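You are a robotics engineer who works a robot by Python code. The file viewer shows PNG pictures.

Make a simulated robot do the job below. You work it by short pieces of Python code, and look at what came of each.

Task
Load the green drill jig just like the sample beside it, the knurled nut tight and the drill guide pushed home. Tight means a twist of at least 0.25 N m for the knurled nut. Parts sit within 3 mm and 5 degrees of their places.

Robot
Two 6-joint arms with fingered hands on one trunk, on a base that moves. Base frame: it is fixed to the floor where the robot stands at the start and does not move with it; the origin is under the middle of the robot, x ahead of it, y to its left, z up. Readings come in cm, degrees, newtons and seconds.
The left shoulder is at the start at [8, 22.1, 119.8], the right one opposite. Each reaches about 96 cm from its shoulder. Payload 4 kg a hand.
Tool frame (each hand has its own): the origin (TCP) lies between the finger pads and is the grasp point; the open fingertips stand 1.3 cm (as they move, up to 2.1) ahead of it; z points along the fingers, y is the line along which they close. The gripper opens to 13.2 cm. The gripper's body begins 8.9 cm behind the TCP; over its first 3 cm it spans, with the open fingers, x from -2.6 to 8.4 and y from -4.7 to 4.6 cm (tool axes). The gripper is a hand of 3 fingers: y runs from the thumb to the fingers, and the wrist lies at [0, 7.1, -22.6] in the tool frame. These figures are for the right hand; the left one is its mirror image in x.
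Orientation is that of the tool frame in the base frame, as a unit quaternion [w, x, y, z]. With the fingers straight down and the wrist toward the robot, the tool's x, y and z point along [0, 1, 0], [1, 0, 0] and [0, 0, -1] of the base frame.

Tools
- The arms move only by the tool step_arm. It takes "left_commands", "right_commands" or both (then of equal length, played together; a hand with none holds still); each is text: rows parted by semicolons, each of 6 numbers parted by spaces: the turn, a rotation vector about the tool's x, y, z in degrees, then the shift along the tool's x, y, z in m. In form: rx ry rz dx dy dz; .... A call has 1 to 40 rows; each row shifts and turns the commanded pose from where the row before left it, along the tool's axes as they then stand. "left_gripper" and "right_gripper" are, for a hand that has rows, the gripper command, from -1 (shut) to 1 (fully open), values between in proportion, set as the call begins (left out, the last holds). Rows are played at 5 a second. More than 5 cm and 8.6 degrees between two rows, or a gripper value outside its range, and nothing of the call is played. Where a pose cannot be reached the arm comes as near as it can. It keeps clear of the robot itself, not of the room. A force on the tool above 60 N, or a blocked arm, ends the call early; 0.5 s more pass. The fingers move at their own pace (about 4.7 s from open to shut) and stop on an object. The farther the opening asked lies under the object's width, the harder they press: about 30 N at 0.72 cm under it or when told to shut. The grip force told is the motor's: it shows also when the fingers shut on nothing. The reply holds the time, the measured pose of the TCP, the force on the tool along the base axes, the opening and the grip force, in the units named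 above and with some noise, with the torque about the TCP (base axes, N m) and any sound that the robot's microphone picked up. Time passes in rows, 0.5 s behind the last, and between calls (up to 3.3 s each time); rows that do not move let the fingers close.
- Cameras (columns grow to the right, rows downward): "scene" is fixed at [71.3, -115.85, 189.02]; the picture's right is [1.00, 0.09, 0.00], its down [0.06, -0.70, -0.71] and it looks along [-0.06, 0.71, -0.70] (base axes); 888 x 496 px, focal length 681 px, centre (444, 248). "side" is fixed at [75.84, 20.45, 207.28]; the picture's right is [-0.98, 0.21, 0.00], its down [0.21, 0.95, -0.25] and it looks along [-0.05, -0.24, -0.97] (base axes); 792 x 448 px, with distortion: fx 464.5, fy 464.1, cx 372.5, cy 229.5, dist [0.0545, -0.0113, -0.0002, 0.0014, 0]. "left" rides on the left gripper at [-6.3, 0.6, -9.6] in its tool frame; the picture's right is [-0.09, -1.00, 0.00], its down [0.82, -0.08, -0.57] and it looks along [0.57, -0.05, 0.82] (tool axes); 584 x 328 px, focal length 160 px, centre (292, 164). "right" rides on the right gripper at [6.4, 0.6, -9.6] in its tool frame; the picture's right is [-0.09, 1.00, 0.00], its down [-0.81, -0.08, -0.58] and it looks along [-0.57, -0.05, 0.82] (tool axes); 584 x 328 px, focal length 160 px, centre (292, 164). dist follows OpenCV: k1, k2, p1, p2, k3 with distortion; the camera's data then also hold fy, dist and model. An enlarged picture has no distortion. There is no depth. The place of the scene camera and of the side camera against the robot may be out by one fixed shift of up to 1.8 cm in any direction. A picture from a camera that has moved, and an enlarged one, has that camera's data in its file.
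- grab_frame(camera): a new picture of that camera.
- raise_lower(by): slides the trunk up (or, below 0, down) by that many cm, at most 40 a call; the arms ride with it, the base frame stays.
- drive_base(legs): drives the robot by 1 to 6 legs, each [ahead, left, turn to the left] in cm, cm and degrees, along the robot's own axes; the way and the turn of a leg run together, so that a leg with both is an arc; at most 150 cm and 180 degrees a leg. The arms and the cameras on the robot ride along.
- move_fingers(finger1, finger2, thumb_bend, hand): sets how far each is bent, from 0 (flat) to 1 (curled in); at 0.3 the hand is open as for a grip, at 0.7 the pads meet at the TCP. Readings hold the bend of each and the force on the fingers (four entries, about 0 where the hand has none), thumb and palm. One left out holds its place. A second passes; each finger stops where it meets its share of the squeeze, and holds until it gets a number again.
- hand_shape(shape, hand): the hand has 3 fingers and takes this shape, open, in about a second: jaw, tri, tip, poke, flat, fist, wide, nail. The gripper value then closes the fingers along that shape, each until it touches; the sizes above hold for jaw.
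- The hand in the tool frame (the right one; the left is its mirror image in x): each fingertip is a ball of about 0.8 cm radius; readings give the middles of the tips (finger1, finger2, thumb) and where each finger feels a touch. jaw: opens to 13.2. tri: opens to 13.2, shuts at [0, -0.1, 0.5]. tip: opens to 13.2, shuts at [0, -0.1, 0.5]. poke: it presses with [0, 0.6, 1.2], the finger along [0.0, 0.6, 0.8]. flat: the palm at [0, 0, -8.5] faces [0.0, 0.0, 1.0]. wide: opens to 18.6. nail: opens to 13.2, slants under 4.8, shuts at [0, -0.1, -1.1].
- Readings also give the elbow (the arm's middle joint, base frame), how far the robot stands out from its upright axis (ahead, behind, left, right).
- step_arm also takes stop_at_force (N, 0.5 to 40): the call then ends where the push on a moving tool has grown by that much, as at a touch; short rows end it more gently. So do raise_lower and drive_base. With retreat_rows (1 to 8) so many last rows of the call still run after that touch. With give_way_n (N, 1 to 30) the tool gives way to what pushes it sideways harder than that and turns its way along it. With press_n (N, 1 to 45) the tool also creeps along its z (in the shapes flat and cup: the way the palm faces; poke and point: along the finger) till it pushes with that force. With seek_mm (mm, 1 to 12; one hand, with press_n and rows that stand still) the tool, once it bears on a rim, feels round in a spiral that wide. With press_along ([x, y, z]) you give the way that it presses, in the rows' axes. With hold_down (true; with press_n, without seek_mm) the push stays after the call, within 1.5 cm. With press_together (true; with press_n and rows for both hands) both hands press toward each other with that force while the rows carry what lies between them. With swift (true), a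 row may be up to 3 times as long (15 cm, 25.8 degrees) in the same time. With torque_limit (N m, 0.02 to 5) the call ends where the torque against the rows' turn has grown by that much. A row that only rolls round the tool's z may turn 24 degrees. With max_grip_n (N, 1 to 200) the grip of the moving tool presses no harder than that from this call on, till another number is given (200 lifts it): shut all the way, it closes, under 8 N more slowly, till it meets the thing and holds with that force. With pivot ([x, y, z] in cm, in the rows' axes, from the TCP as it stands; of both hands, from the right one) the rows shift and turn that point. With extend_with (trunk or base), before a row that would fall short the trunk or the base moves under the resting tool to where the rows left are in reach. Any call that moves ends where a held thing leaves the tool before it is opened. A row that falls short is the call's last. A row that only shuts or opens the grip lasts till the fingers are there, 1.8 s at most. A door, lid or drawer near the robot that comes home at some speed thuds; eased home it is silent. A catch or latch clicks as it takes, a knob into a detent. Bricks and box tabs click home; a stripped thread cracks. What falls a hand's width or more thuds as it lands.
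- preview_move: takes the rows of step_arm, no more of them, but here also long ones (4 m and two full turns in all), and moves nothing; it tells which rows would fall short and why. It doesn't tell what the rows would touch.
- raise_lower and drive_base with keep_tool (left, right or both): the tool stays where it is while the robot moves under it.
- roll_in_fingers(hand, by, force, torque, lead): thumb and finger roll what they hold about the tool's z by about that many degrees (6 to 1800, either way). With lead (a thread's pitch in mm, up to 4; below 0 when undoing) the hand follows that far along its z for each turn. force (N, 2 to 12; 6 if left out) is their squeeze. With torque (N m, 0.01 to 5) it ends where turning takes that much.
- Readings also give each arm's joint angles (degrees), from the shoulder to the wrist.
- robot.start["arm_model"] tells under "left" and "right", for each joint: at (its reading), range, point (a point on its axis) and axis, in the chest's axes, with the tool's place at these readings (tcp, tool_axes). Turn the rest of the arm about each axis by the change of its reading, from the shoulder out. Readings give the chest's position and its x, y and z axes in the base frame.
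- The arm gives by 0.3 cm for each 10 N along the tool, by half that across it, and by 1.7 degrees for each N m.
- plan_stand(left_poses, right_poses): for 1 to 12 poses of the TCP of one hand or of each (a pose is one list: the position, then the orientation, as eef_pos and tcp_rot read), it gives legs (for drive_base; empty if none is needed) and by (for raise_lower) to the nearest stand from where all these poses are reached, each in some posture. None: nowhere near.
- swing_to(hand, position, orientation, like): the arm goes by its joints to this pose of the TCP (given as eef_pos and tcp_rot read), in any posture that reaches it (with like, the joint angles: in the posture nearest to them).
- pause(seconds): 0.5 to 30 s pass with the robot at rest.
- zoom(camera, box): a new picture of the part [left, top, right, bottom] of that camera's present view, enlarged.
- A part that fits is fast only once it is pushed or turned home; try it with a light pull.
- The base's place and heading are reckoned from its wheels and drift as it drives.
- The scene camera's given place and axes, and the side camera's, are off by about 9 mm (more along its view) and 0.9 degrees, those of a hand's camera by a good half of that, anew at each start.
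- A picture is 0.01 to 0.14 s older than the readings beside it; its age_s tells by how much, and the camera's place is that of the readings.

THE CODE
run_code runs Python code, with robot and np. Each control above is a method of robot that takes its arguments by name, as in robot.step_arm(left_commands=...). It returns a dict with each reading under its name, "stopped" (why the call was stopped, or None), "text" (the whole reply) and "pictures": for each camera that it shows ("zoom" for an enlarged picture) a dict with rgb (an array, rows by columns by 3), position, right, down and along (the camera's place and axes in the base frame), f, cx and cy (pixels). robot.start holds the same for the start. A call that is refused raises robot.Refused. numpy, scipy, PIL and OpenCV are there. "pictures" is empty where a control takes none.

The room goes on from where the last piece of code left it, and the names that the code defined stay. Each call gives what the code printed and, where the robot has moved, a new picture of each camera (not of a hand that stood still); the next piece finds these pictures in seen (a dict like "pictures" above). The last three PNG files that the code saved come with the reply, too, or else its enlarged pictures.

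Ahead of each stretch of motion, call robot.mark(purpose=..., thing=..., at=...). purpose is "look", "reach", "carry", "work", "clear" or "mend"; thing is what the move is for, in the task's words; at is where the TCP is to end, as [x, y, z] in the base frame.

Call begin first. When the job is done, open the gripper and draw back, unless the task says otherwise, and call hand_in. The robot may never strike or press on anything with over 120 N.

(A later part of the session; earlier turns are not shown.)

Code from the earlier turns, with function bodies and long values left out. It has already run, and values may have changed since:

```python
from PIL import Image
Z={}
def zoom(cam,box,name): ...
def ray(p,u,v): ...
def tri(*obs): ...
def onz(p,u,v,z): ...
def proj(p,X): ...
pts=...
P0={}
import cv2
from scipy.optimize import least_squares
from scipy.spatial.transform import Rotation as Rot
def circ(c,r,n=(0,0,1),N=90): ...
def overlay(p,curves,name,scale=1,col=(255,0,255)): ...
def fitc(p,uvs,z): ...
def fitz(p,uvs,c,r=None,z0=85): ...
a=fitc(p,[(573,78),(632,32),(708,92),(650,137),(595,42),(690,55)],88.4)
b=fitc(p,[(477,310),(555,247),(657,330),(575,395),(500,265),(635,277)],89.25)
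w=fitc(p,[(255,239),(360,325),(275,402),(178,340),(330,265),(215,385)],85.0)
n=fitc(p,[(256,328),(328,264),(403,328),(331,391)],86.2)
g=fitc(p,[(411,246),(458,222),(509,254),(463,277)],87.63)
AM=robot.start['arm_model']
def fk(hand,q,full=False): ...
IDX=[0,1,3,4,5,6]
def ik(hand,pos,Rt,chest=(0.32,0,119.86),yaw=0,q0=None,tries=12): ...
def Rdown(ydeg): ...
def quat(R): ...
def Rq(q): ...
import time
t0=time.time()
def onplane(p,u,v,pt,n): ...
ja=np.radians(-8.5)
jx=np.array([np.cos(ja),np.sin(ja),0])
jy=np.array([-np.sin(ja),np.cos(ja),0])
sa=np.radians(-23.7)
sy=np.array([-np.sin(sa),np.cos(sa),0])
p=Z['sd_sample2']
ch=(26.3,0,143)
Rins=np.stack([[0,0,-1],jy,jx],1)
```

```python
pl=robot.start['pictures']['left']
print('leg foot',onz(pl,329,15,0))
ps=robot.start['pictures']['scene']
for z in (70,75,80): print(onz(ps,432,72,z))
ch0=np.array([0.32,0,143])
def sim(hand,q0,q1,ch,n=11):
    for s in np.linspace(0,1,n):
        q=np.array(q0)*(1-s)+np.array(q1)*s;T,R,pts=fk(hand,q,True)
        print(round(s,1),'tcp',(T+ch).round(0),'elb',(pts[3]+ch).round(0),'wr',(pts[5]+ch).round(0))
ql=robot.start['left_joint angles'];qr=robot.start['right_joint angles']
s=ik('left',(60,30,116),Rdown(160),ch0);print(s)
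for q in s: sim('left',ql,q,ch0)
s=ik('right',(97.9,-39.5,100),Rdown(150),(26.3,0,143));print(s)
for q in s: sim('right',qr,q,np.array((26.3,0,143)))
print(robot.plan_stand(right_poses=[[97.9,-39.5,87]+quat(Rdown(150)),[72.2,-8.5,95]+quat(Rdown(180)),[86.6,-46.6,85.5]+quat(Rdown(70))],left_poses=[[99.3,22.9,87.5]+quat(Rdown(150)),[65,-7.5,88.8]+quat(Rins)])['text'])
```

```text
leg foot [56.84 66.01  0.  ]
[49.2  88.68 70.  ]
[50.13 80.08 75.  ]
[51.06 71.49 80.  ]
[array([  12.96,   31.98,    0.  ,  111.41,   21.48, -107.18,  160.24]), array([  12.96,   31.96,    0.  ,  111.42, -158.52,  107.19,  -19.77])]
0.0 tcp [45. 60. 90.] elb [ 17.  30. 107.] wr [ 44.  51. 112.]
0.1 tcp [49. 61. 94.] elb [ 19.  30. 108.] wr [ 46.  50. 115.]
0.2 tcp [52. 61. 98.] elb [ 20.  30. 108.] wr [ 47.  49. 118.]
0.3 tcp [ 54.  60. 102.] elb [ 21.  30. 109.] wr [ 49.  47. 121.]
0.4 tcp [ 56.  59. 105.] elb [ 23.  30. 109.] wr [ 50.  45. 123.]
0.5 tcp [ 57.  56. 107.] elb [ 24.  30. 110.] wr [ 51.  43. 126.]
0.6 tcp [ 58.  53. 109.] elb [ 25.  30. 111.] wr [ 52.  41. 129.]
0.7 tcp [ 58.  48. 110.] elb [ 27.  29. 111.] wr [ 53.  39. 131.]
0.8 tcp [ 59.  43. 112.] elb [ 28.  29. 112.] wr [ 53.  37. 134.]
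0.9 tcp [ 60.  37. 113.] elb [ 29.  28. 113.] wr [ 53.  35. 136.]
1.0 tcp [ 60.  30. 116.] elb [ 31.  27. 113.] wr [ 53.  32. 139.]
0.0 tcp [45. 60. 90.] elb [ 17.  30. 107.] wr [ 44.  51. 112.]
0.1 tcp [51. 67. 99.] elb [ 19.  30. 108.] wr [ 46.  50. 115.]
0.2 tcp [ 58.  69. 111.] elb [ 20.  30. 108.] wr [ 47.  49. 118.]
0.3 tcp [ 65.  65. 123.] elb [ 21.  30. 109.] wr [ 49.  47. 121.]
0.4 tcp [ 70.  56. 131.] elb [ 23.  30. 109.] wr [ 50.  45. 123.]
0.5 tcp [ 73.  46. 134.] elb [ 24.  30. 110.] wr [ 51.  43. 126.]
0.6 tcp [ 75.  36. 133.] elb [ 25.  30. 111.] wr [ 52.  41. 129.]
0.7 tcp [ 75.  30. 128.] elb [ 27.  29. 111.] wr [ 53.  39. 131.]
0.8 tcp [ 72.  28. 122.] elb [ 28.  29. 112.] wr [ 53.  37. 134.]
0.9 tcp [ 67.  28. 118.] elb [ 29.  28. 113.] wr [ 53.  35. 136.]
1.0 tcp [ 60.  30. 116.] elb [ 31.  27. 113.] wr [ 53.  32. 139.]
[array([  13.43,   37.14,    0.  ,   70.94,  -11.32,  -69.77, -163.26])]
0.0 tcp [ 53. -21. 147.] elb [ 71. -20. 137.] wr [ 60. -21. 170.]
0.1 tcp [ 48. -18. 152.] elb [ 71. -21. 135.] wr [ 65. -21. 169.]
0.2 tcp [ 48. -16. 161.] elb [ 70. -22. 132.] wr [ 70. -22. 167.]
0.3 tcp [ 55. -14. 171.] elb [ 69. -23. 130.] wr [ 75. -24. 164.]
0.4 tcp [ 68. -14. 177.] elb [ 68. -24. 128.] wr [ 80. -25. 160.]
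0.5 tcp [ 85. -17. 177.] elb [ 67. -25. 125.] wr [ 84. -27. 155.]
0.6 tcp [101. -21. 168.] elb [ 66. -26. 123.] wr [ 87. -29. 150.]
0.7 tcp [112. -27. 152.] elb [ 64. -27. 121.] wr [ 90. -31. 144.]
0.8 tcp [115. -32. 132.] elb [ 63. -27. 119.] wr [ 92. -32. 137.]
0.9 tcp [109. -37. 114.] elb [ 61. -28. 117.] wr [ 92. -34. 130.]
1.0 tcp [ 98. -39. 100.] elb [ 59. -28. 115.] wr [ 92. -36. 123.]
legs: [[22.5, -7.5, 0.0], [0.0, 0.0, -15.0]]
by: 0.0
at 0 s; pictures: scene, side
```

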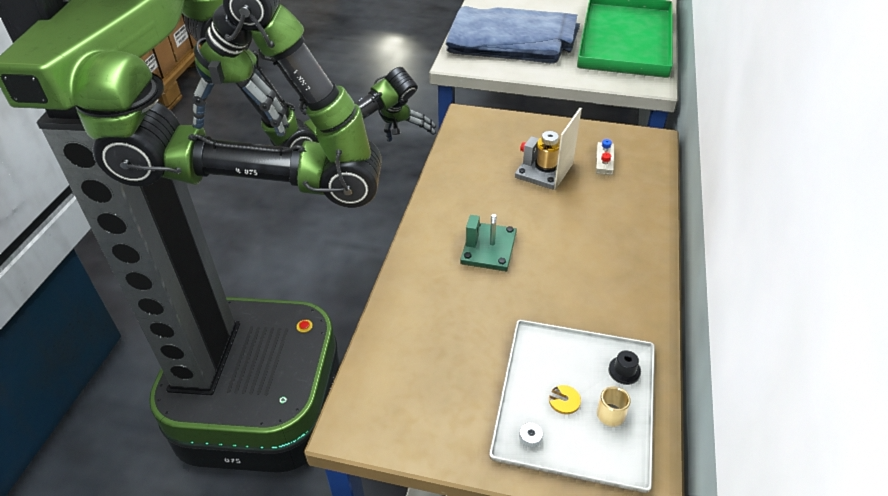

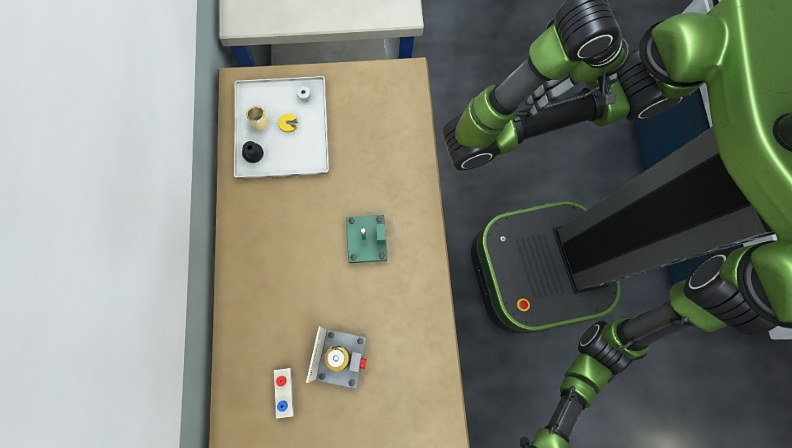

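```python
s=ik('right',(97.9,-39.5,100),Rdown(135),(26.3,0,143));print(s)
for q in s:
    if q[5]>0: sim('right',qr,q,np.array((26.3,0,143)))
zoom('left',[270,0,390,68],'l_foot')
zoom('left',[0,150,320,328],'l_top')
```

```text
[array([  11.83,   38.51,    0.  ,   68.5 ,  -21.6 ,  -73.24, -146.94]), array([ 11.84,  38.5 ,   0.  ,  68.52, 158.4 ,  73.24,  33.06])]
0.0 tcp [ 53. -21. 147.] elb [ 71. -20. 137.] wr [ 60. -21. 170.]
0.1 tcp [ 54. -26. 149.] elb [ 71. -21. 135.] wr [ 65. -21. 169.]
0.2 tcp [ 57. -32. 150.] elb [ 70. -22. 132.] wr [ 70. -22. 167.]
0.3 tcp [ 62. -38. 152.] elb [ 69. -23. 130.] wr [ 75. -23. 164.]
0.4 tcp [ 69. -43. 151.] elb [ 68. -24. 128.] wr [ 80. -25. 160.]
0.5 tcp [ 77. -47. 147.] elb [ 67. -25. 126.] wr [ 84. -26. 156.]
0.6 tcp [ 85. -49. 140.] elb [ 66. -25. 124.] wr [ 88. -28. 150.]
0.7 tcp [ 92. -50. 131.] elb [ 65. -26. 122.] wr [ 91. -30. 144.]
0.8 tcp [ 96. -48. 121.] elb [ 63. -27. 120.] wr [ 93. -31. 137.]
0.9 tcp [ 98. -45. 110.] elb [ 62. -27. 118.] wr [ 93. -33. 130.]
1.0 tcp [ 98. -40. 100.] elb [ 60. -28. 116.] wr [ 93. -34. 123.]
l_foot {'position': array([42.35, 50.54, 73.06]), 'right': array([-0.93, -0.03, -0.36]), 'down': array([-0.31,  0.57,  0.76]), 'along': array([ 0.19,  0.82, -0.54]), 'f': 770.0, 'cx': 108.7, 'cy': 791.1, 'age_s': 0.034, 'rgb': (328, 584, 3)}
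l_top {'position': array([42.35, 50.54, 73.06]), 'right': array([-0.93, -0.03, -0.36]), 'down': array([-0.31,  0.57,  0.76]), 'along': array([ 0.19,  0.82, -0.54]), 'f': 291.3, 'cx': 532.9, 'cy': 28.7, 'age_s': 0.034, 'rgb': (328, 584, 3)}
at 0 s; pictures: l_foot.png, l_top.png
```

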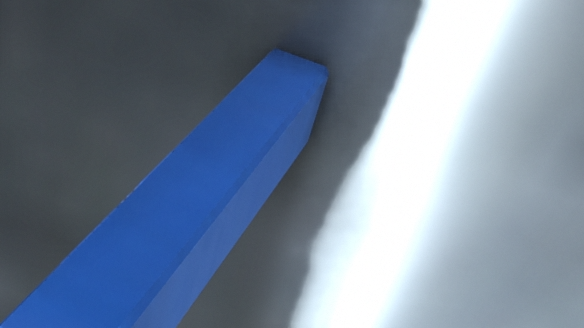

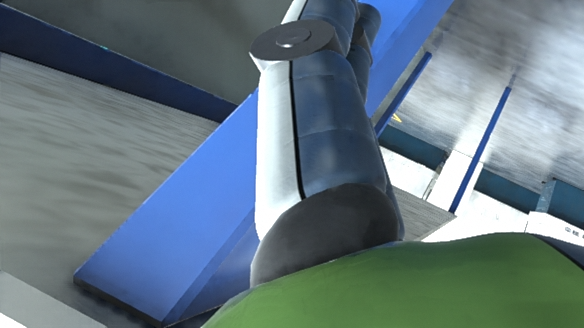

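```python
a=onz(Z['l_foot'],276,48,0);b=onz(Z['l_foot'],327,67,0);print(a,b)
for z in (79,80,80.5,81,82):
    print(z,onz(Z['l_top'],75,280,z),onz(Z['l_top'],162,324,z),'edge',onz(Z['l_top'],0,271,z),onz(Z['l_top'],105,325,z),'scene corner',onz(Z['sc_lh'],544,166,z))
```

```text
[57.9  64.85  0.  ] [54.11 65.46  0.  ]
79 [54.28 62.23 79.  ] [51.39 62.8  79.  ] edge [55.13 61.06 79.  ] [51.92 61.68 79.  ] scene corner [50.99 66.44 79.  ]
80 [56.29 64.2  80.  ] [52.91 64.87 80.  ] edge [57.28 62.83 80.  ] [53.53 63.55 80.  ] scene corner [51.18 64.78 80.  ]
80.5 [57.29 65.18 80.5 ] [53.67 65.9  80.5 ] edge [58.35 63.72 80.5 ] [54.34 64.49 80.5 ] scene corner [51.27 63.95 80.5 ]
81 [58.29 66.17 81.  ] [54.44 66.93 81.  ] edge [59.43 64.6  81.  ] [55.15 65.43 81.  ] scene corner [51.36 63.12 81.  ]
82 [60.3  68.13 82.  ] [55.96 68.99 82.  ] edge [61.58 66.37 82.  ] [56.76 67.3  82.  ] scene corner [51.55 61.47 82.  ]
at 0 s; pictures: none, as the robot has not moved
```

```python
def show(r,hands=('right',)):
    print('stopped:',r['stopped'],'t',r['time'])
    for h in hands:
        print(h,{k[len(h)+1:]:r[k] for k in r if k.startswith(h+'_')})
    print('chest',r['chest position'],r['robot x, y, heading'])
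robot.mark(purpose='reach',thing='drill guide',at=[60,36,114])
r=robot.raise_lower(by=23);show(r,('left','right'))
s=ik('left',(60,36,114),Rdown(150),r['chest position']);print(s)
```

```text
stopped: None t 3.3
left {'eef_pos': [44.64, 59.91, 89.62], 'tcp_rot': [-0.004, 0.686, 0.685, 0.246], 'wrist_force': [-0.1, -0.1, 0.3], 'moment': [0.0, 0.0, -0.02], 'opening': 13.21, 'finger_force': 0.1, 'shape': 'jaw', 'bend': [0.3, 0.3, 0.3], 'finger forces': [0.0, 0.0, 0.0, 0.1, 0.0, 0.1], 'fingertips': [[-1.17, 7.37, 0.49], [1.16, 7.42, 0.49], [0.01, -7.43, 0.45]], 'joint angles': [39.7, 12.9, 0.0, 91.4, -28.4, -107.0, -40.4], 'elbow': [17.41, 29.89, 107.13]}
right {'eef_pos': [27.08, -20.56, 146.4], 'tcp_rot': [-0.001, 0.707, 0.707, -0.002], 'wrist_force': [0.0, -0.1, 0.2], 'moment': [0.0, 0.02, 0.0], 'opening': 13.19, 'finger_force': 0.1, 'shape': 'jaw', 'bend': [0.3, 0.3, 0.3], 'finger forces': [0.0, 0.0, 0.1, 0.0, 0.1, 0.1], 'fingertips': [[1.22, 7.43, 0.56], [-1.26, 7.47, 0.47], [0.07, -7.52, 0.34]], 'joint angles': [-3.2, 74.7, 0.0, 130.9, -2.2, 114.4, 1.5], 'elbow': [45.08, -19.94, 136.74]}
chest [0.32, 0.12, 142.91] [-0.07, 0.37, -0.1]
[array([  20.81,   32.69,    0.  ,  105.55,   31.51, -107.64,  147.31]), array([  20.81,   32.67,    0.  ,  105.57, -148.49,  107.65,  -32.69])]
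at 3 s; pictures: scene, right, left, side
```

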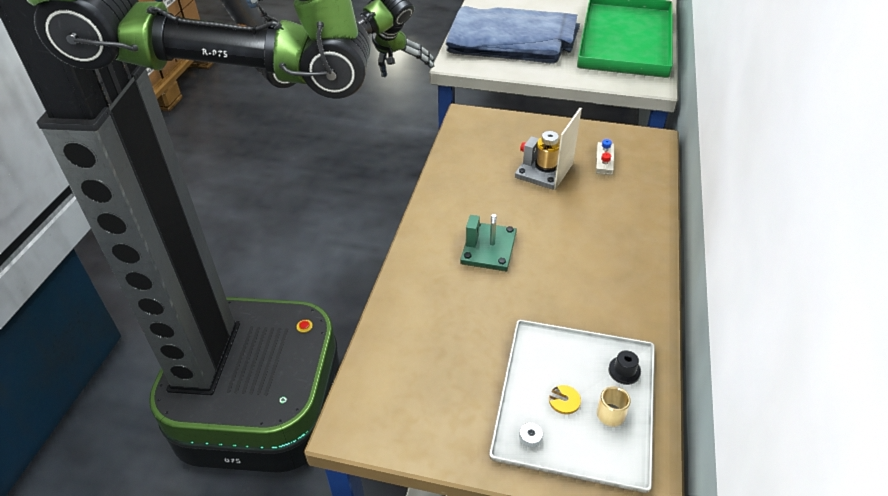

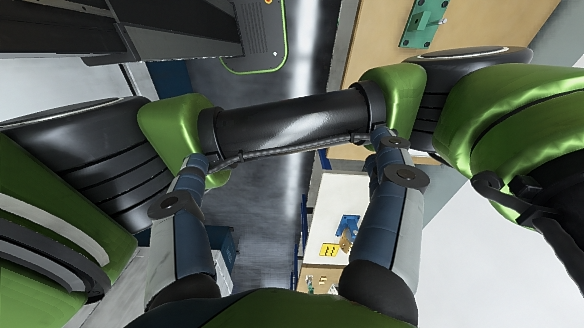

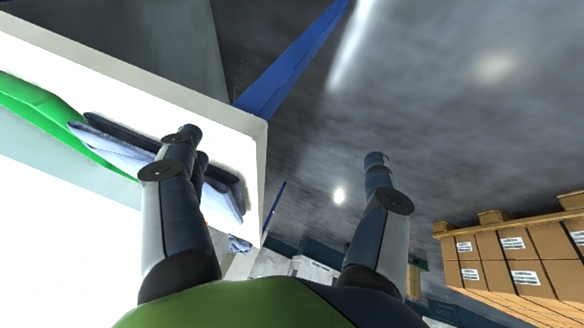

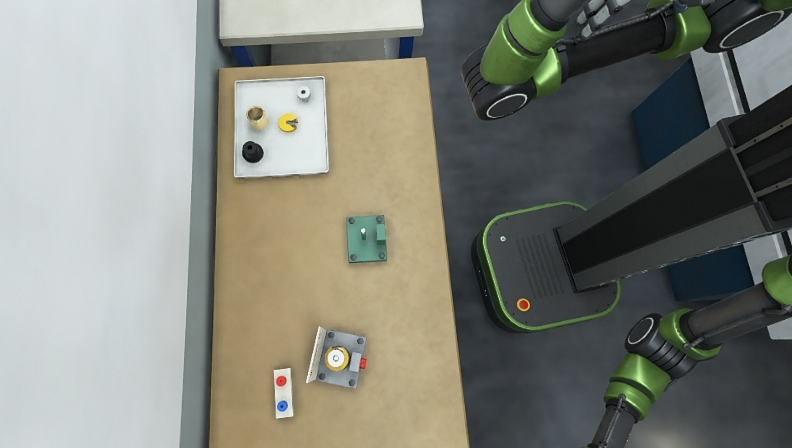

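```python
tgt=(69,30,110)
s=[q for q in ik('left',tgt,Rdown(150),r['chest position']) if q[5]<0];print(s)
robot.mark(purpose='reach',thing='drill guide',at=list(tgt))
r=robot.swing_to(hand='left',position=list(tgt),orientation=quat(Rdown(150)),like=s[0].tolist());show(r,('left',))
if r['stopped'] is None and r['left_eef_pos'][2]>108:
    robot.mark(purpose='reach',thing='black locator',at=[97.9,-39.5,97])
    r=robot.drive_base(legs=[[26,0,0]]);show(r,('left','right'))
```

```text
[array([ 11.77,  37.78,   0.  ,  87.71,  25.41, -93.25, 147.18])]
stopped: None t 8.3
left {'eef_pos': [68.93, 30.06, 109.98], 'tcp_rot': [0.0, -0.501, 0.865, 0.002], 'wrist_force': [0.4, 1.2, -0.1], 'moment': [0.02, 0.0, 0.01], 'opening': 13.21, 'finger_force': 0.2, 'shape': 'jaw', 'bend': [0.3, 0.3, 0.3], 'finger forces': [0.0, 0.0, 0.0, 0.0, 0.1, 0.1], 'fingertips': [[-1.17, 7.37, 0.49], [1.16, 7.42, 0.49], [0.01, -7.43, 0.45]], 'joint angles': [11.8, 37.6, 0.0, 89.1, 25.3, -94.0, 147.6], 'elbow': [33.46, 27.39, 115.56]}
chest [0.56, 0.14, 142.91] [-0.07, 0.37, -0.1]
stopped: None t 10.6
left {'eef_pos': [94.48, 29.76, 110.1], 'tcp_rot': [0.0, -0.498, 0.867, 0.0], 'wrist_force': [0.8, 0.5, -0.1], 'moment': [-0.03, -0.02, 0.0], 'opening': 13.21, 'finger_force': 0.1, 'shape': 'jaw', 'bend': [0.3, 0.3, 0.3], 'finger forces': [0.1, 0.0, 0.0, 0.0, 0.0, 0.1], 'fingertips': [[-1.17, 7.37, 0.49], [1.16, 7.42, 0.49], [0.01, -7.43, 0.45]], 'joint angles': [11.8, 37.6, 0.0, 89.2, 25.4, -94.1, 147.6], 'elbow': [59.16, 26.82, 115.68]}
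right {'eef_pos': [52.18, -20.7, 146.61], 'tcp_rot': [0.0, 0.709, 0.705, 0.0], 'wrist_force': [0.2, -0.3, 1.2], 'moment': [-0.04, 0.03, 0.0], 'opening': 13.19, 'finger_force': 0.1, 'shape': 'jaw', 'bend': [0.3, 0.3, 0.3], 'finger forces': [0.1, 0.0, 0.1, 0.1, 0.0, 0.1], 'fingertips': [[1.22, 7.43, 0.56], [-1.26, 7.47, 0.47], [0.07, -7.52, 0.34]], 'joint angles': [-3.2, 75.1, 0.0, 131.0, -2.2, 114.1, 1.6], 'elbow': [70.74, -20.21, 136.95]}
chest [25.86, 0.05, 142.82] [25.44, -0.02, -0.3]
at 11 s; pictures: scene, right, left, side
```

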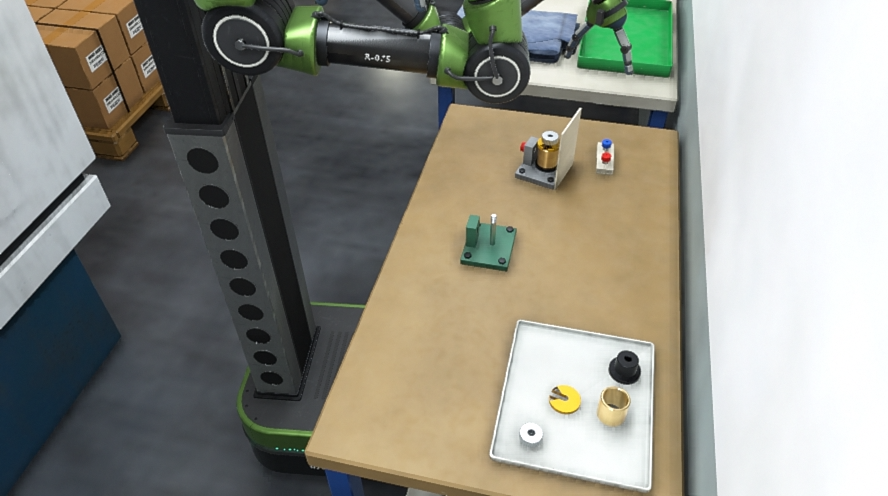

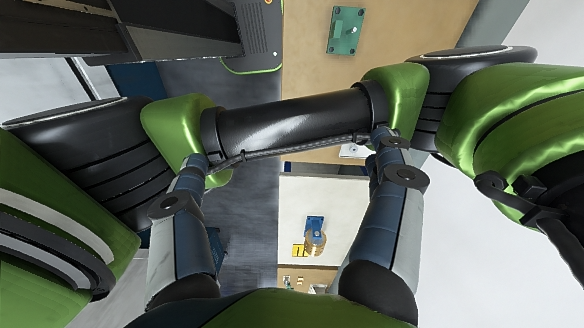

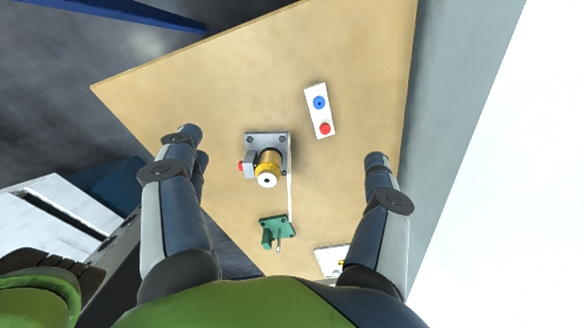

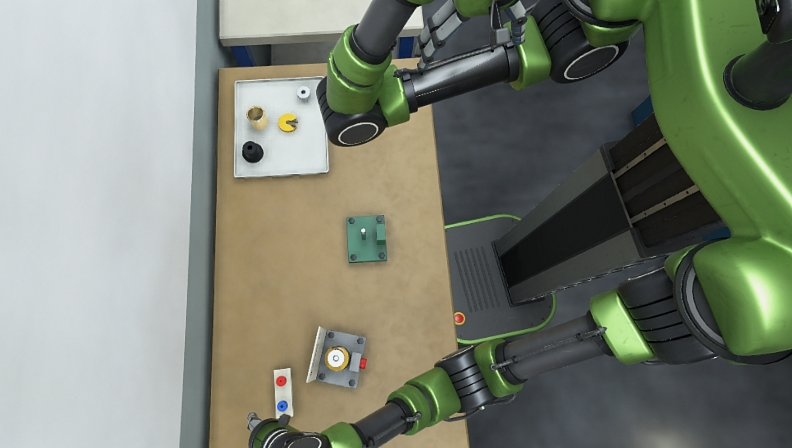

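```python
def zoom(cam,box,name,save=True):
    r=robot.zoom(camera=cam,box=[int(b) for b in box])
    p=dict(r['pictures']['zoom']);p['cam']=cam
    p['rd']={k:v for k,v in r.items() if k not in('pictures','text')}
    Z[name]=p
    if save: Image.fromarray(p['rgb']).save(name+'.png')
    return p
for k in Z: Z[k].setdefault('cam','scene' if k.startswith('sc') else 'side' if k.startswith('sd') else 'left')
LAST=r
p=zoom('left',[210,126,325,191],'l1_sample');print(p['rd'],p['position'],repr(p['right'].tolist()))
zoom('left',[235,208,325,258],'l1_jig')
zoom('left',[265,80,375,142],'l1_rack')
zoom('right',[296,2,394,58],'r1_jig',False)
```

```text
{'stopped': None, '5.05 times; it has an f, cx and cy of its own': ''} [ 97.23  35.44 119.85] [0.9077, -0.4196, 0.0012]
at 11 s; pictures: l1_sample.png, l1_jig.png, l1_rack.png
```

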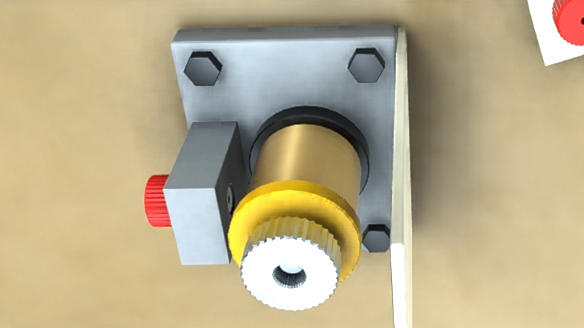

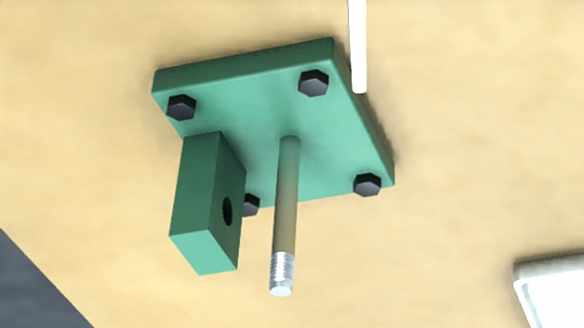

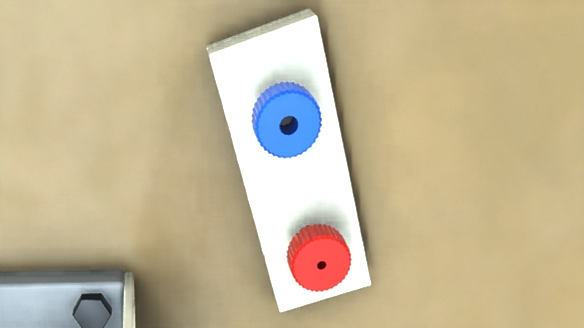

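```python
tgt=(97.8,-39.5,97)
s=[q for q in ik('right',tgt,Rdown(135),r['chest position']) if q[5]>0];print(s)
robot.mark(purpose='reach',thing='black locator',at=list(tgt))
r=robot.swing_to(hand='right',position=list(tgt),orientation=quat(Rdown(135)),like=s[0].tolist());show(r,('right','left'));LAST=r
```

```text
[array([ 11.82,  38.36,   0.  ,  64.03, 157.79,  68.94,  34.9 ])]
stopped: None t 14.8
right {'eef_pos': [97.94, -39.55, 96.79], 'tcp_rot': [-0.002, -0.381, 0.925, 0.0], 'wrist_force': [0.0, 0.7, -0.6], 'moment': [0.03, 0.0, 0.01], 'opening': 13.19, 'finger_force': 0.1, 'shape': 'jaw', 'bend': [0.3, 0.3, 0.3], 'finger forces': [0.1, 0.0, 0.0, 0.0, 0.1, 0.1], 'fingertips': [[1.22, 7.43, 0.56], [-1.26, 7.47, 0.47], [0.07, -7.52, 0.34]], 'joint angles': [11.5, 38.3, 0.0, 64.7, 157.8, 69.5, 34.9], 'elbow': [59.02, -27.48, 115.63]}
left {'eef_pos': [94.61, 29.71, 110.02], 'tcp_rot': [0.0, -0.498, 0.867, 0.001], 'wrist_force': [0.0, -0.8, -0.3], 'moment': [-0.01, 0.01, -0.03], 'opening': 13.21, 'finger_force': 0.0, 'shape': 'jaw', 'bend': [0.3, 0.3, 0.3], 'finger forces': [0.1, 0.0, 0.1, 0.0, 0.1, 0.0], 'fingertips': [[-1.17, 7.37, 0.49], [1.16, 7.42, 0.49], [0.01, -7.43, 0.45]], 'joint angles': [11.8, 37.6, 0.0, 89.1, 25.3, -94.1, 147.6], 'elbow': [59.16, 26.82, 115.68]}
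chest [26.05, -0.03, 142.75] [25.46, -0.02, -0.3]
at 15 s; pictures: scene, right, side
```

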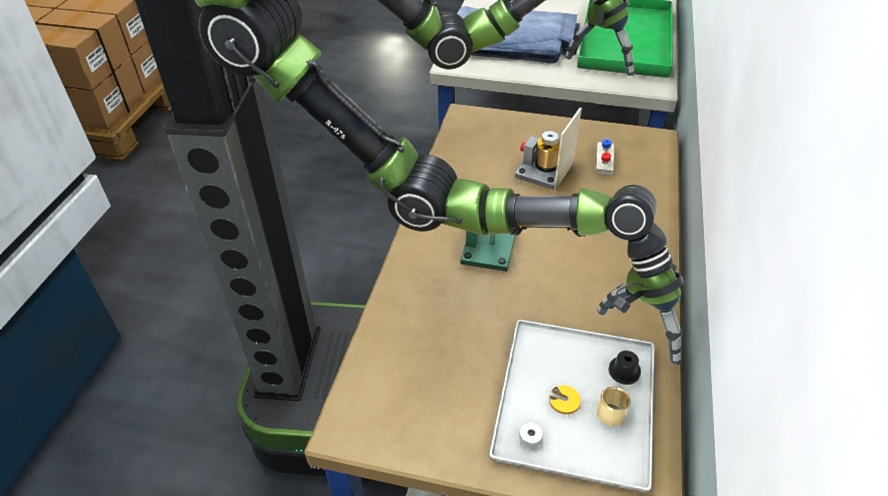

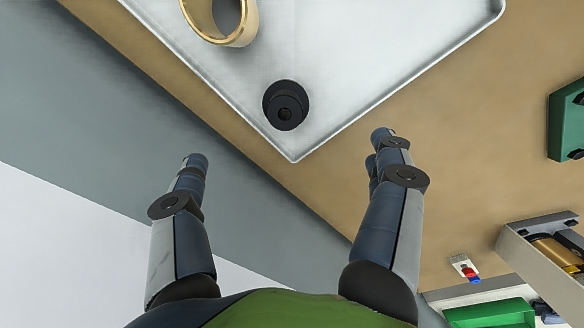

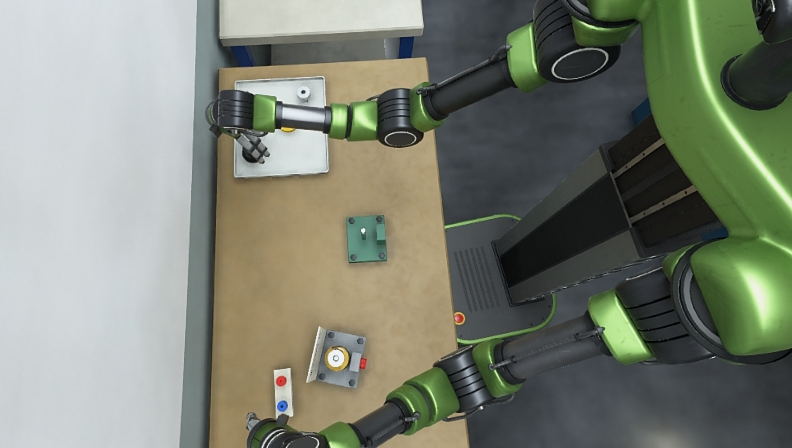

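```python
def pose(r,h='right'): return np.array(r[h+'_eef_pos'],float),Rq(r[h+'_tcp_rot'])
def tips(r,h='right'):
    T,R=pose(r,h);return np.array(r[h+'_fingertips'])@R.T+T
def ball(p,c,rad=0.8): return circ(c,rad,np.array(c)-p['position'],40)
R_hover=r
for cam,box,nm in [('scene',[580,280,728,385],'sc_h1'),('side',[190,110,310,178],'sd_h1'),('right',[160,60,420,206],'r2_all')]:
    p=zoom(cam,box,nm,False)
    overlay(p,[ball(p,t) for t in tips(r)]+[circ(P0['loc'],1.95)],nm,1 if cam!='right' else 2)
```

```text
at 15 s; pictures: sc_h1.png, sd_h1.png, r2_all.png
```

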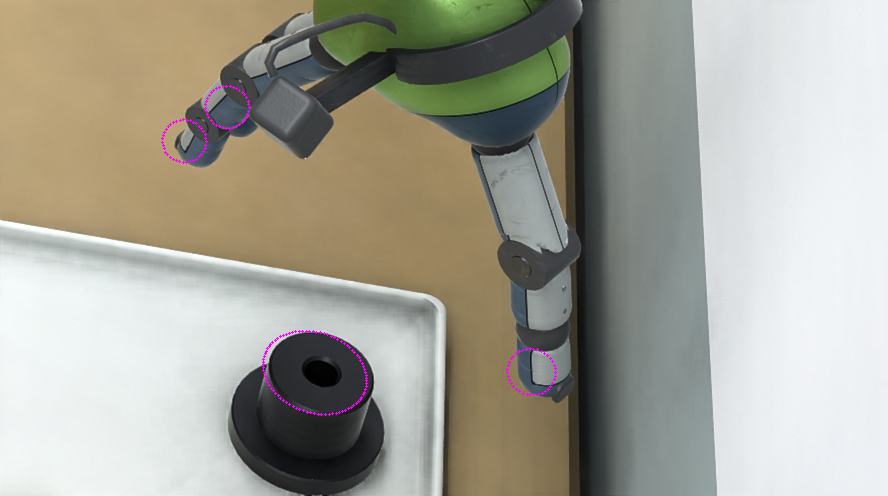

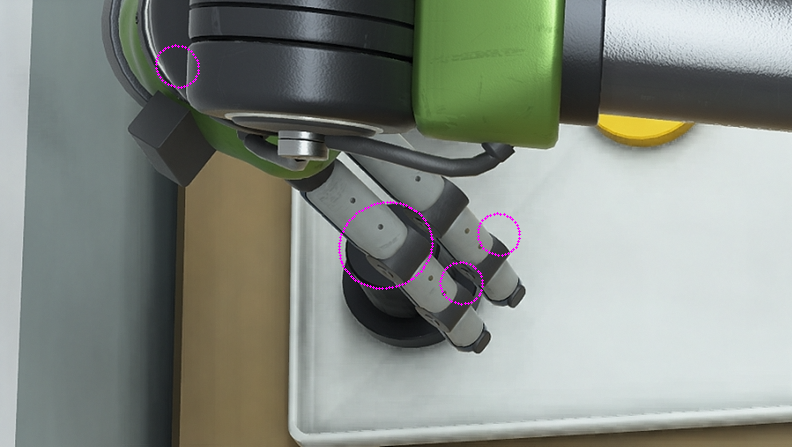

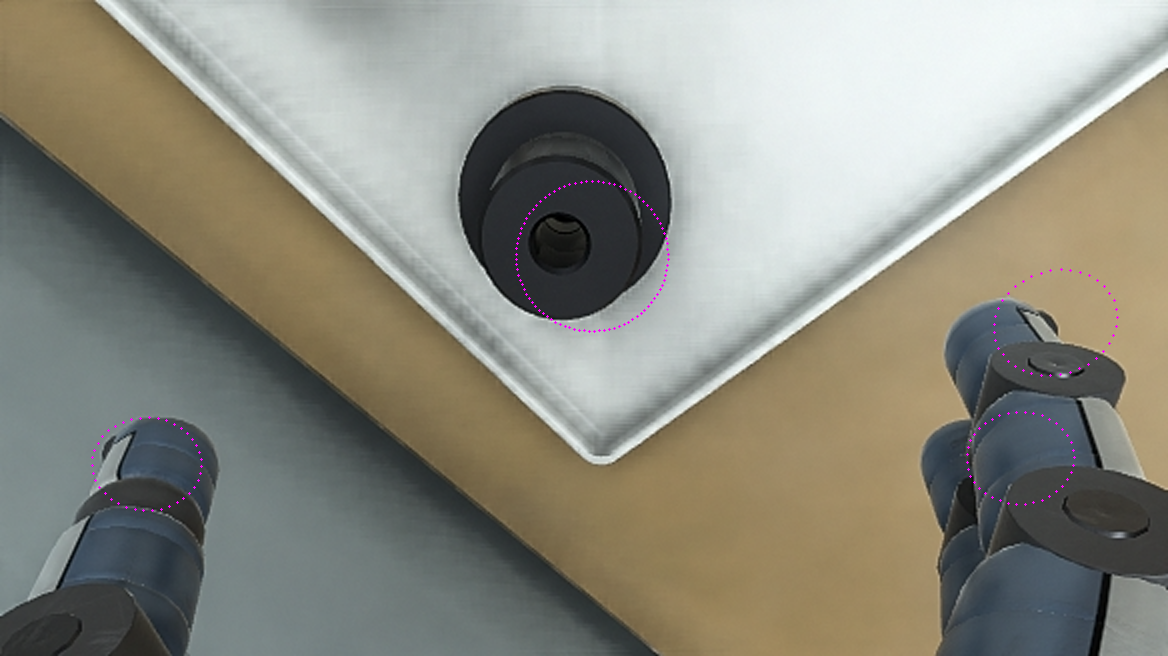

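```python
def mosaic(names,out,cols=2):
    ims=[Z[n]['rgb'] for n in names];h=max(i.shape[0] for i in ims);w=max(i.shape[1] for i in ims)
    rows=(len(ims)+cols-1)//cols;M=np.zeros((rows*h,cols*w,3),np.uint8)
    for k,i in enumerate(ims): M[(k//cols)*h:(k//cols)*h+i.shape[0],(k%cols)*w:(k%cols)*w+i.shape[1]]=i
    Image.fromarray(M).save(out+'.png')
def zc(cam,u,v,name,k=6,save=False):
    W,H={'scene':(888,496),'side':(792,448),'left':(584,328),'right':(584,328)}[cam]
    w=W/k;h=H/k;l=min(max(u-w/2,0),W-w);t=min(max(v-h/2,0),H-h)
    return zoom(cam,[round(l),round(t),round(l+w),round(t+h)],name,save)
zc('right',194,168,'r2_th');zc('right',385,150,'r2_f',5);zc('right',286,105,'r2_loc',5);zc('right',225,28,'r2_bush',5)
mosaic(['r2_th','r2_f','r2_loc','r2_bush'],'m1')
zc('right',550,122,'r2_jig',3);zc('right',480,262,'r2_rack',4)
mosaic(['r2_jig','r2_rack'],'m2')
zc('left',190,148,'l1_f',5);zc('left',377,168,'l1_th');zc('left',330,258,'l1_tray')
mosaic(['l1_f','l1_th','l1_tray','r1_jig'],'m3')
```

```text
at 15 s; pictures: m1.png, m2.png, m3.png
```

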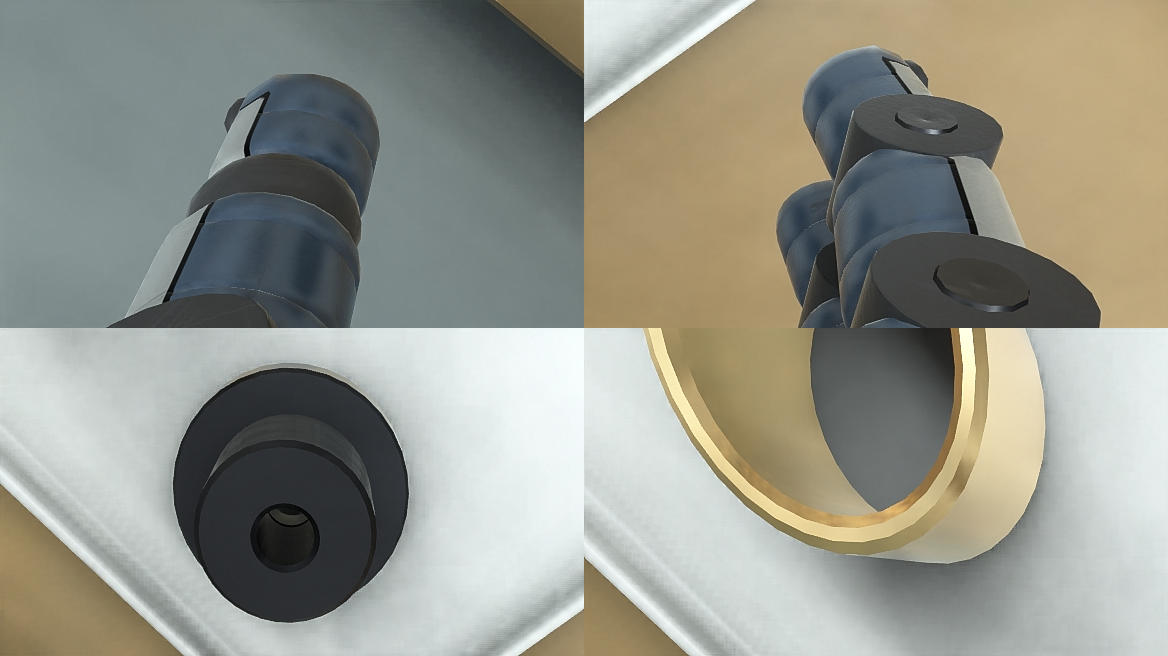

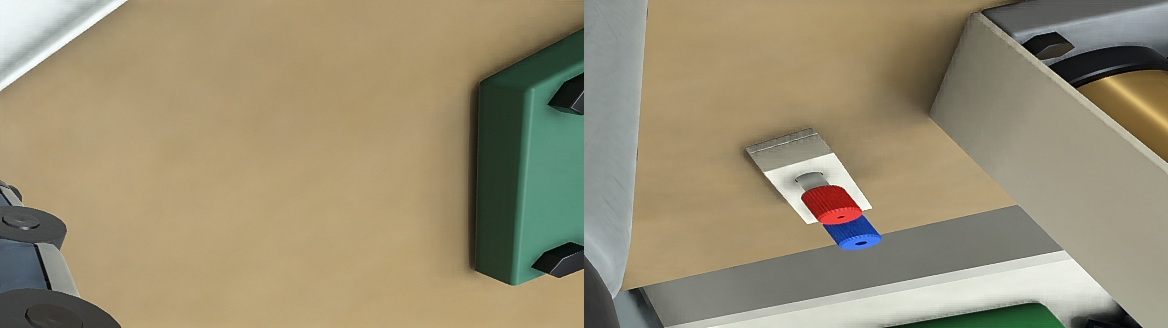

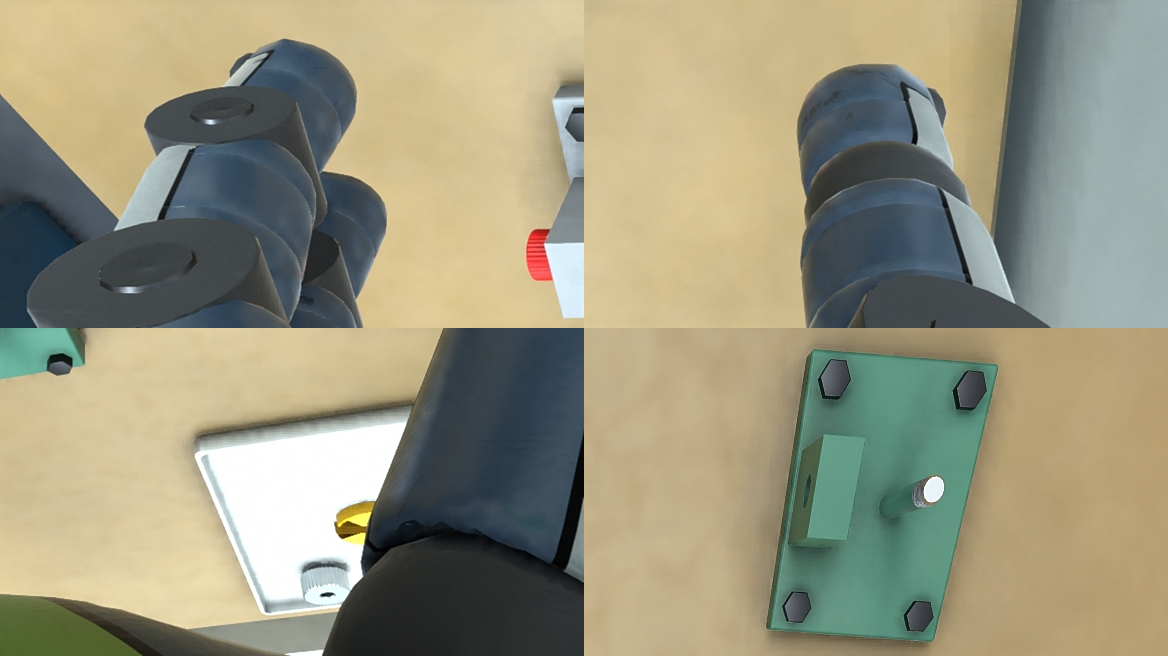

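```python
p=zc('scene',600,48,'sc_l1',6,True);print(proj(p,tips(r,'left')))
p=zc('side',262,420,'sd_l1',6,True);print(proj(p,tips(r,'left')))
p=zc('side',260,155,'sd_h1b',12,True);print(proj(p,tips(r,'right')))
```

```text
[[285.22 250.2 ]
 [256.26 273.83]
 [620.83 373.84]]
[[754.61 389.66]
 [779.97 316.66]
 [341.83 202.83]]
[[ 466.04  115.52]
 [ 399.67  202.69]
 [-108.39 -184.94]]
at 15 s; pictures: sc_l1.png, sd_l1.png, sd_h1b.png
```

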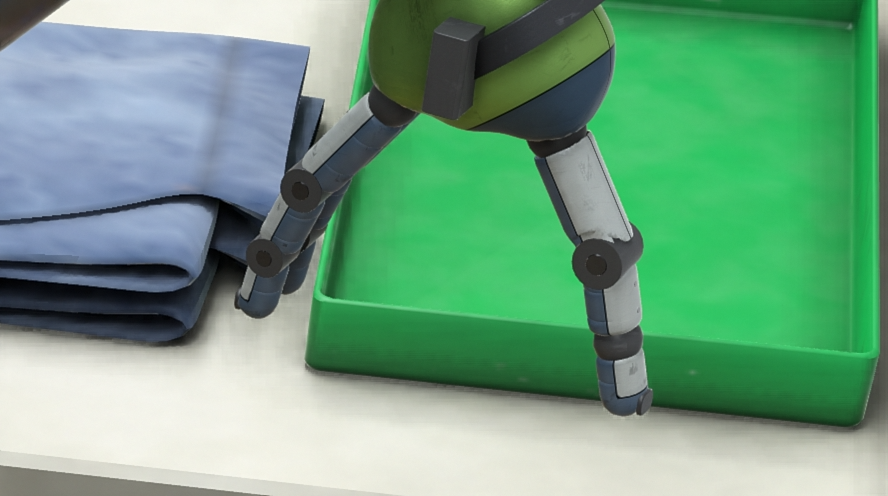

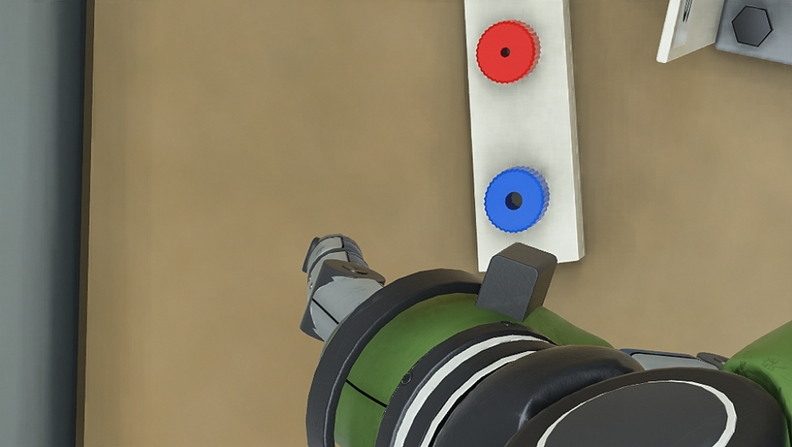

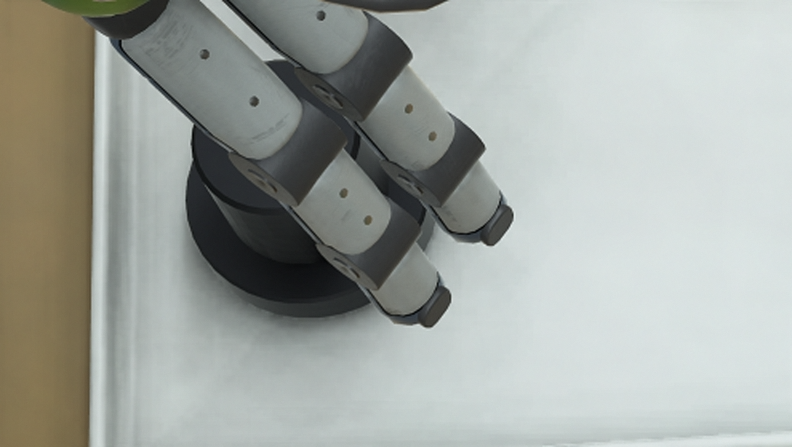

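```python
OBS=[];KN=[];SIL=[];ST={}
def station(name,hand,r,pics):
    ST[name]=(hand,)+pose(r,hand)
    for n in pics: Z[n]['st']=name
for k,(a,u,v,b,u2,v2) in pts.items():
    if k.startswith('tray') or k in('sign','wash'): continue
    OBS+= [(a,k,u,v),(b,k,u2,v2)]
def add(pic,**kw):
    for k,(u,v) in kw.items(): OBS.append((pic,k.replace('P','+').replace('M','-'),u,v))
ST['l1']=('left',np.array([94.48,29.76,110.1]),Rq([0,-.498,.867,0]))
for n in('l1_sample','l1_jig','l1_rack'):Z[n]['st']='l1'
ST['r1']=('right',np.array([52.18,-20.7,146.61]),Rq([0,.709,.705,0]));Z['r1_jig']['st']='r1'
station('l2','left',r,['l1_f','l1_th','l1_tray']);station('r2','right',r,['r2_th','r2_f','r2_loc','r2_bush','r2_jig','r2_rack','r2_all'])
for n in ['l1_sample','l1_jig','l1_rack','l1_f','l1_th','r2_th','r2_f','r2_loc','r2_jig','r1_jig']:
    h,T,R=ST[Z[n]['st']];print(n,R.T@(Z[n]['position']-T),(R.T@Z[n]['along']*100),(R.T@Z[n]['right']*100))
add('r2_loc',loc=(285,210))
add('r2_rack',red=(257,216),blue=(277,242),rackPM=(179,171),rackMM=(249,152))
add('r2_jig',pPM=(528,92),pPP=(514,284))
add('r1_jig',bMP=(252,50),bPP=(387,61),bMM=(214,279),bPM=(336,288),stud=(349,161),kMP=(239,107),kPP=(282,110),kPM=(262,213),kMM=(222,211))
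add('sd_jig',bMP=(481,328))
add('l1_jig',bMP=(180,109),bPP=(313,85),bPM=(367,187),stud=(280,291),kMP=(169,234),kPP=(209,229),kPM=(237,269),kMM=(198,275),holein=(227,210))
add('sc_jig',holein=(343,200))
add('l1_sample',s_nut=(289,274),s_kMP=(163,188),s_kPM=(229,264),s_kMM=(181,264),s_bPM=(376,240),s_bMP=(202,70),s_bPP=(366,68))
add('sd_sample2',s_bMP=(472,370),s_bPP=(280,330))
add('l1_rack',red=(321.5,265),blue=(289,125),rackMM=(280,311),rackPM=(371,285))
add('sd_l1',red=(505,52),blue=(513.5,200.5))
add('l1_tray',nut=(326,267))
add('sc_t2',loc=(642,81.5),bush=(566.5,321));add('sd_t2',loc=(234,302),bush=(273,88));add('sc_t3',nut=(329,327))
tr=tips(r,'right');tl=tips(r,'left')
KN+=[('sc_l1',tl[2],623,393),('sc_l1',tl[1],261,298),('sc_l1',tl[0],289,275),('sd_l1',tl[2],333,259),('sd_h1b',tr[0],474,208),('sd_h1b',tr[1],409,290),('sc_h1',tr[2],543,376),('sc_h1',tr[0],199,146),('sc_h1',tr[1],240,116)]
def sil(pic,X,uvs):
    for u,v in uvs: SIL.append((pic,X,u,v))
sil('r2_th',tr[2],[(280,74),(312,74),(345,84),(370,107),(379,138)])
sil('r2_f',tr[0],[(219,100),(226,78),(251,55),(288,45)]);sil('r2_f',tr[1],[(193,228),(199,203),(221,186),(244,181)])
sil('l1_f',tl[0],[(285,39),(318,48),(345,68),(356,97)]);sil('l1_f',tl[1],[(330,172),(358,180),(380,198),(386,220)])
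sil('l1_th',tl[2],[(311,64),(276,65),(244,75),(221,98),(213,128)])
CAM={c:np.zeros(6) for c in('scene','side','left','right')};STN={}
def corr(p,CAM=None,STN_=None):
    CAM=CAM or globals()['CAM'];STN_=STN if STN_ is None else STN_
    c=CAM[p['cam']];q=dict(p)
    if p['cam'] in('scene','side'): w=np.radians(c[:3]);t=c[3:]
    else:
        R=ST[p['st']][2];s=STN_.get(p['st'],np.zeros(6));w=np.radians(R@c[:3]+s[:3]);t=R@c[3:]+s[3:]
    M=cv2.Rodrigues(w)[0]
    q['position']=p['position']+t
    for k in('right','down','along'): q[k]=M@p[k]
    return q
EXTRA=[]
def BA(verbose=True):
    global CAM,STN,PT
    names=sorted({o[1] for o in OBS});names=[n for n in names if sum(o[1]==n for o in OBS)>1]
    sts=sorted(ST);cams=['scene','side','left','right']
    X0=[tri(*[(Z[a],u,v) for a,k,u,v in OBS if k==n])[0] for n in names]
    x0=np.r_[np.zeros(24+3+6*len(sts)),0.8,np.ravel(X0)]
    used={o[0] for o in OBS+KN+SIL}
    def unpack(x):
        C={c:x[6*i:6*i+6] for i,c in enumerate(cams)};sh=x[24:27];S={s:x[27+6*i:33+6*i] for i,s in enumerate(sts)}
        j=27+6*len(sts);return C,sh,S,x[j],dict(zip(names,x[j+1:].reshape(-1,3)))
    def f(x,lab=None):
        C,sh,S,rad,P=unpack(x);Q={n:corr(Z[n],C,S) for n in used};res=[]
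        def put(l,e):
            res.append(np.atleast_1d(e))
            if lab is not None and np.abs(e).max()>2: lab.append((l,np.round(e,1)))
        for a,k,u,v in OBS:
            if k in P: put((a,k),(proj(Q[a],P[k])-[u,v])/(3 if k[0]=='p' else 1.2))
        for a,X,u,v in KN:
            d=np.linalg.norm(X-Q[a]['position']);put((a,'kn'),(proj(Q[a],X)-[u,v])*d/Q[a]['f']/.12)
        for a,X,u,v in SIL:
            o,d=ray(Q[a],u,v);e=X-o;put((a,'sil'),(np.sqrt(e@e-(e@d)**2)-rad)/.06)
        for c in cams:
            if c in('scene','side'): put(c,np.r_[C[c][:3]/.6,(C[c][3:]-sh)/.8])
            else: put(c,np.r_[C[c][:3]/.4,C[c][3:]/.4])
        put('sh',sh/1.2)
        for s in sts: put(s,np.r_[S[s][:3]/.12,S[s][3:]/.06])
        for g in EXTRA: put('extra',g(P,Q))
        return np.concatenate(res)
    s=least_squares(f,x0,loss='soft_l1',f_scale=2)
    CAM,sh,STN,rad,PT=unpack(s.x)
    sd=np.sqrt(np.diag(np.linalg.inv(s.jac.T@s.jac)));Cs,_,_,_,Ps=unpack(sd)
    if verbose:
        lab=[];f(s.x,lab);print('cost',s.cost,len(s.fun),'rad',rad,'shift',sh);print(lab)
        for c in cams: print(c,CAM[c],Cs[c])
        for n in names: print(n,PT[n],Ps[n])
def level(P,Q):
    zs=np.array([P[k][2] for k in P if k[:2] in('b-','b+') or k[:3]=='s_b']);zk=np.array([P[k][2] for k in P if k[0]=='k' or k[:3]=='s_k'])
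    return np.r_[(zs-zs.mean())/.03,(zk-zk.mean())/.03]
EXTRA.append(level)
t0=time.time();BA();print(time.time()-t0)
```

```text
l1_sample [-6.29  0.49 -9.75] [57.1  -5.53 81.91] [ -9.49 -99.55  -0.12]
l1_jig [-6.29  0.49 -9.75] [57.1  -5.53 81.91] [ -9.49 -99.55  -0.12]
l1_rack [-6.29  0.49 -9.75] [57.1  -5.53 81.91] [ -9.49 -99.55  -0.12]
l1_f [-6.24  0.4  -9.56] [57.28 -5.43 81.78] [ -9.37 -99.56  -0.05]
l1_th [-6.24  0.4  -9.56] [57.28 -5.43 81.78] [ -9.37 -99.56  -0.05]
r2_th [ 6.42  0.76 -9.8 ] [-57.37  -5.29  81.74] [-9.12 99.58  0.06]
r2_f [ 6.42  0.76 -9.8 ] [-57.37  -5.29  81.74] [-9.12 99.58  0.06]
r2_loc [ 6.42  0.76 -9.8 ] [-57.37  -5.29  81.74] [-9.12 99.58  0.06]
r2_jig [ 6.42  0.76 -9.8 ] [-57.37  -5.29  81.74] [-9.12 99.58  0.06]
r1_jig [ 6.45  0.49 -9.58] [-57.28  -5.39  81.8 ] [-9.24 99.56  0.09]
cost 39.301424635082725 302 rad 0.8802002905070394 shift [-0.42 -0.6   0.32]
[('left', array([ 1.5,  0.8, -0.2, -1.8,  0.2, -2.5]))]
scene [ 0.22  0.4  -0.23 -0.41 -0.97  0.97] [0.09 0.16 0.06 0.36 0.15 0.25]
side [-0.73 -0.12  0.08 -0.61 -0.5  -0.15] [0.18 0.2  0.07 0.4  0.37 0.19]
left [ 0.58  0.31 -0.1  -0.7   0.07 -0.98] [0.2  0.12 0.1  0.07 0.08 0.09]
right [ 0.31  0.1  -0.44  0.54  0.37 -0.7 ] [0.14 0.13 0.13 0.08 0.08 0.11]
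b++ [75.44 -5.46 88.01] [0.05 0.06 0.09]
b+- [ 73.95 -15.37  88.02] [0.05 0.06 0.09]
b-+ [68.11 -4.35 88.  ] [0.06 0.07 0.09]
b-- [ 66.61 -14.28  88.02] [0.06 0.06 0.09]
blue [99.04 26.44 89.91] [0.07 0.07 0.08]
bush [ 93.68 -50.05  91.22] [0.05 0.06 0.11]
holein [68.42 -9.45 90.97] [0.06 0.08 0.1 ]
k++ [68.73 -7.45 93.01] [0.05 0.06 0.09]
k+- [ 68.09 -11.52  93.02] [0.05 0.06 0.09]
k-+ [66.59 -7.11 93.  ] [0.05 0.06 0.09]
k-- [ 65.97 -11.24  93.01] [0.05 0.06 0.09]
loc [ 96.92 -40.87  90.38] [0.04 0.04 0.1 ]
nut [ 79.75 -55.87  88.24] [0.06 0.07 0.13]
p++ [76.91 -4.59 87.46] [0.08 0.12 0.13]
p+- [ 75.16 -16.68  87.48] [0.08 0.11 0.13]
p-- [ 65.11 -15.17  87.36] [0.1  0.13 0.19]
rack+- [100.19  17.95  87.56] [0.07 0.07 0.08]
rack-- [96.22 18.38 87.53] [0.07 0.07 0.08]
red [98.47 20.86 89.9 ] [0.06 0.07 0.08]
s_b++ [88.89 21.98 88.02] [0.07 0.07 0.09]
s_b+- [84.87 12.82 88.02] [0.06 0.06 0.09]
s_b-+ [82.09 24.96 88.01] [0.07 0.07 0.09]
s_b-- [78.06 15.78 88.01] [0.07 0.07 0.09]
s_k+- [80.21 18.01 93.02] [0.06 0.07 0.09]
s_k-+ [79.89 22.72 93.01] [0.06 0.07 0.09]
s_k-- [78.23 18.84 92.99] [0.06 0.07 0.09]
s_nut [84.08 18.62 96.34] [0.05 0.07 0.08]
stud [71.68 -9.98 95.6 ] [0.05 0.06 0.09]
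10.613379716873169
at 15 s; pictures: none, as the robot has not moved
```

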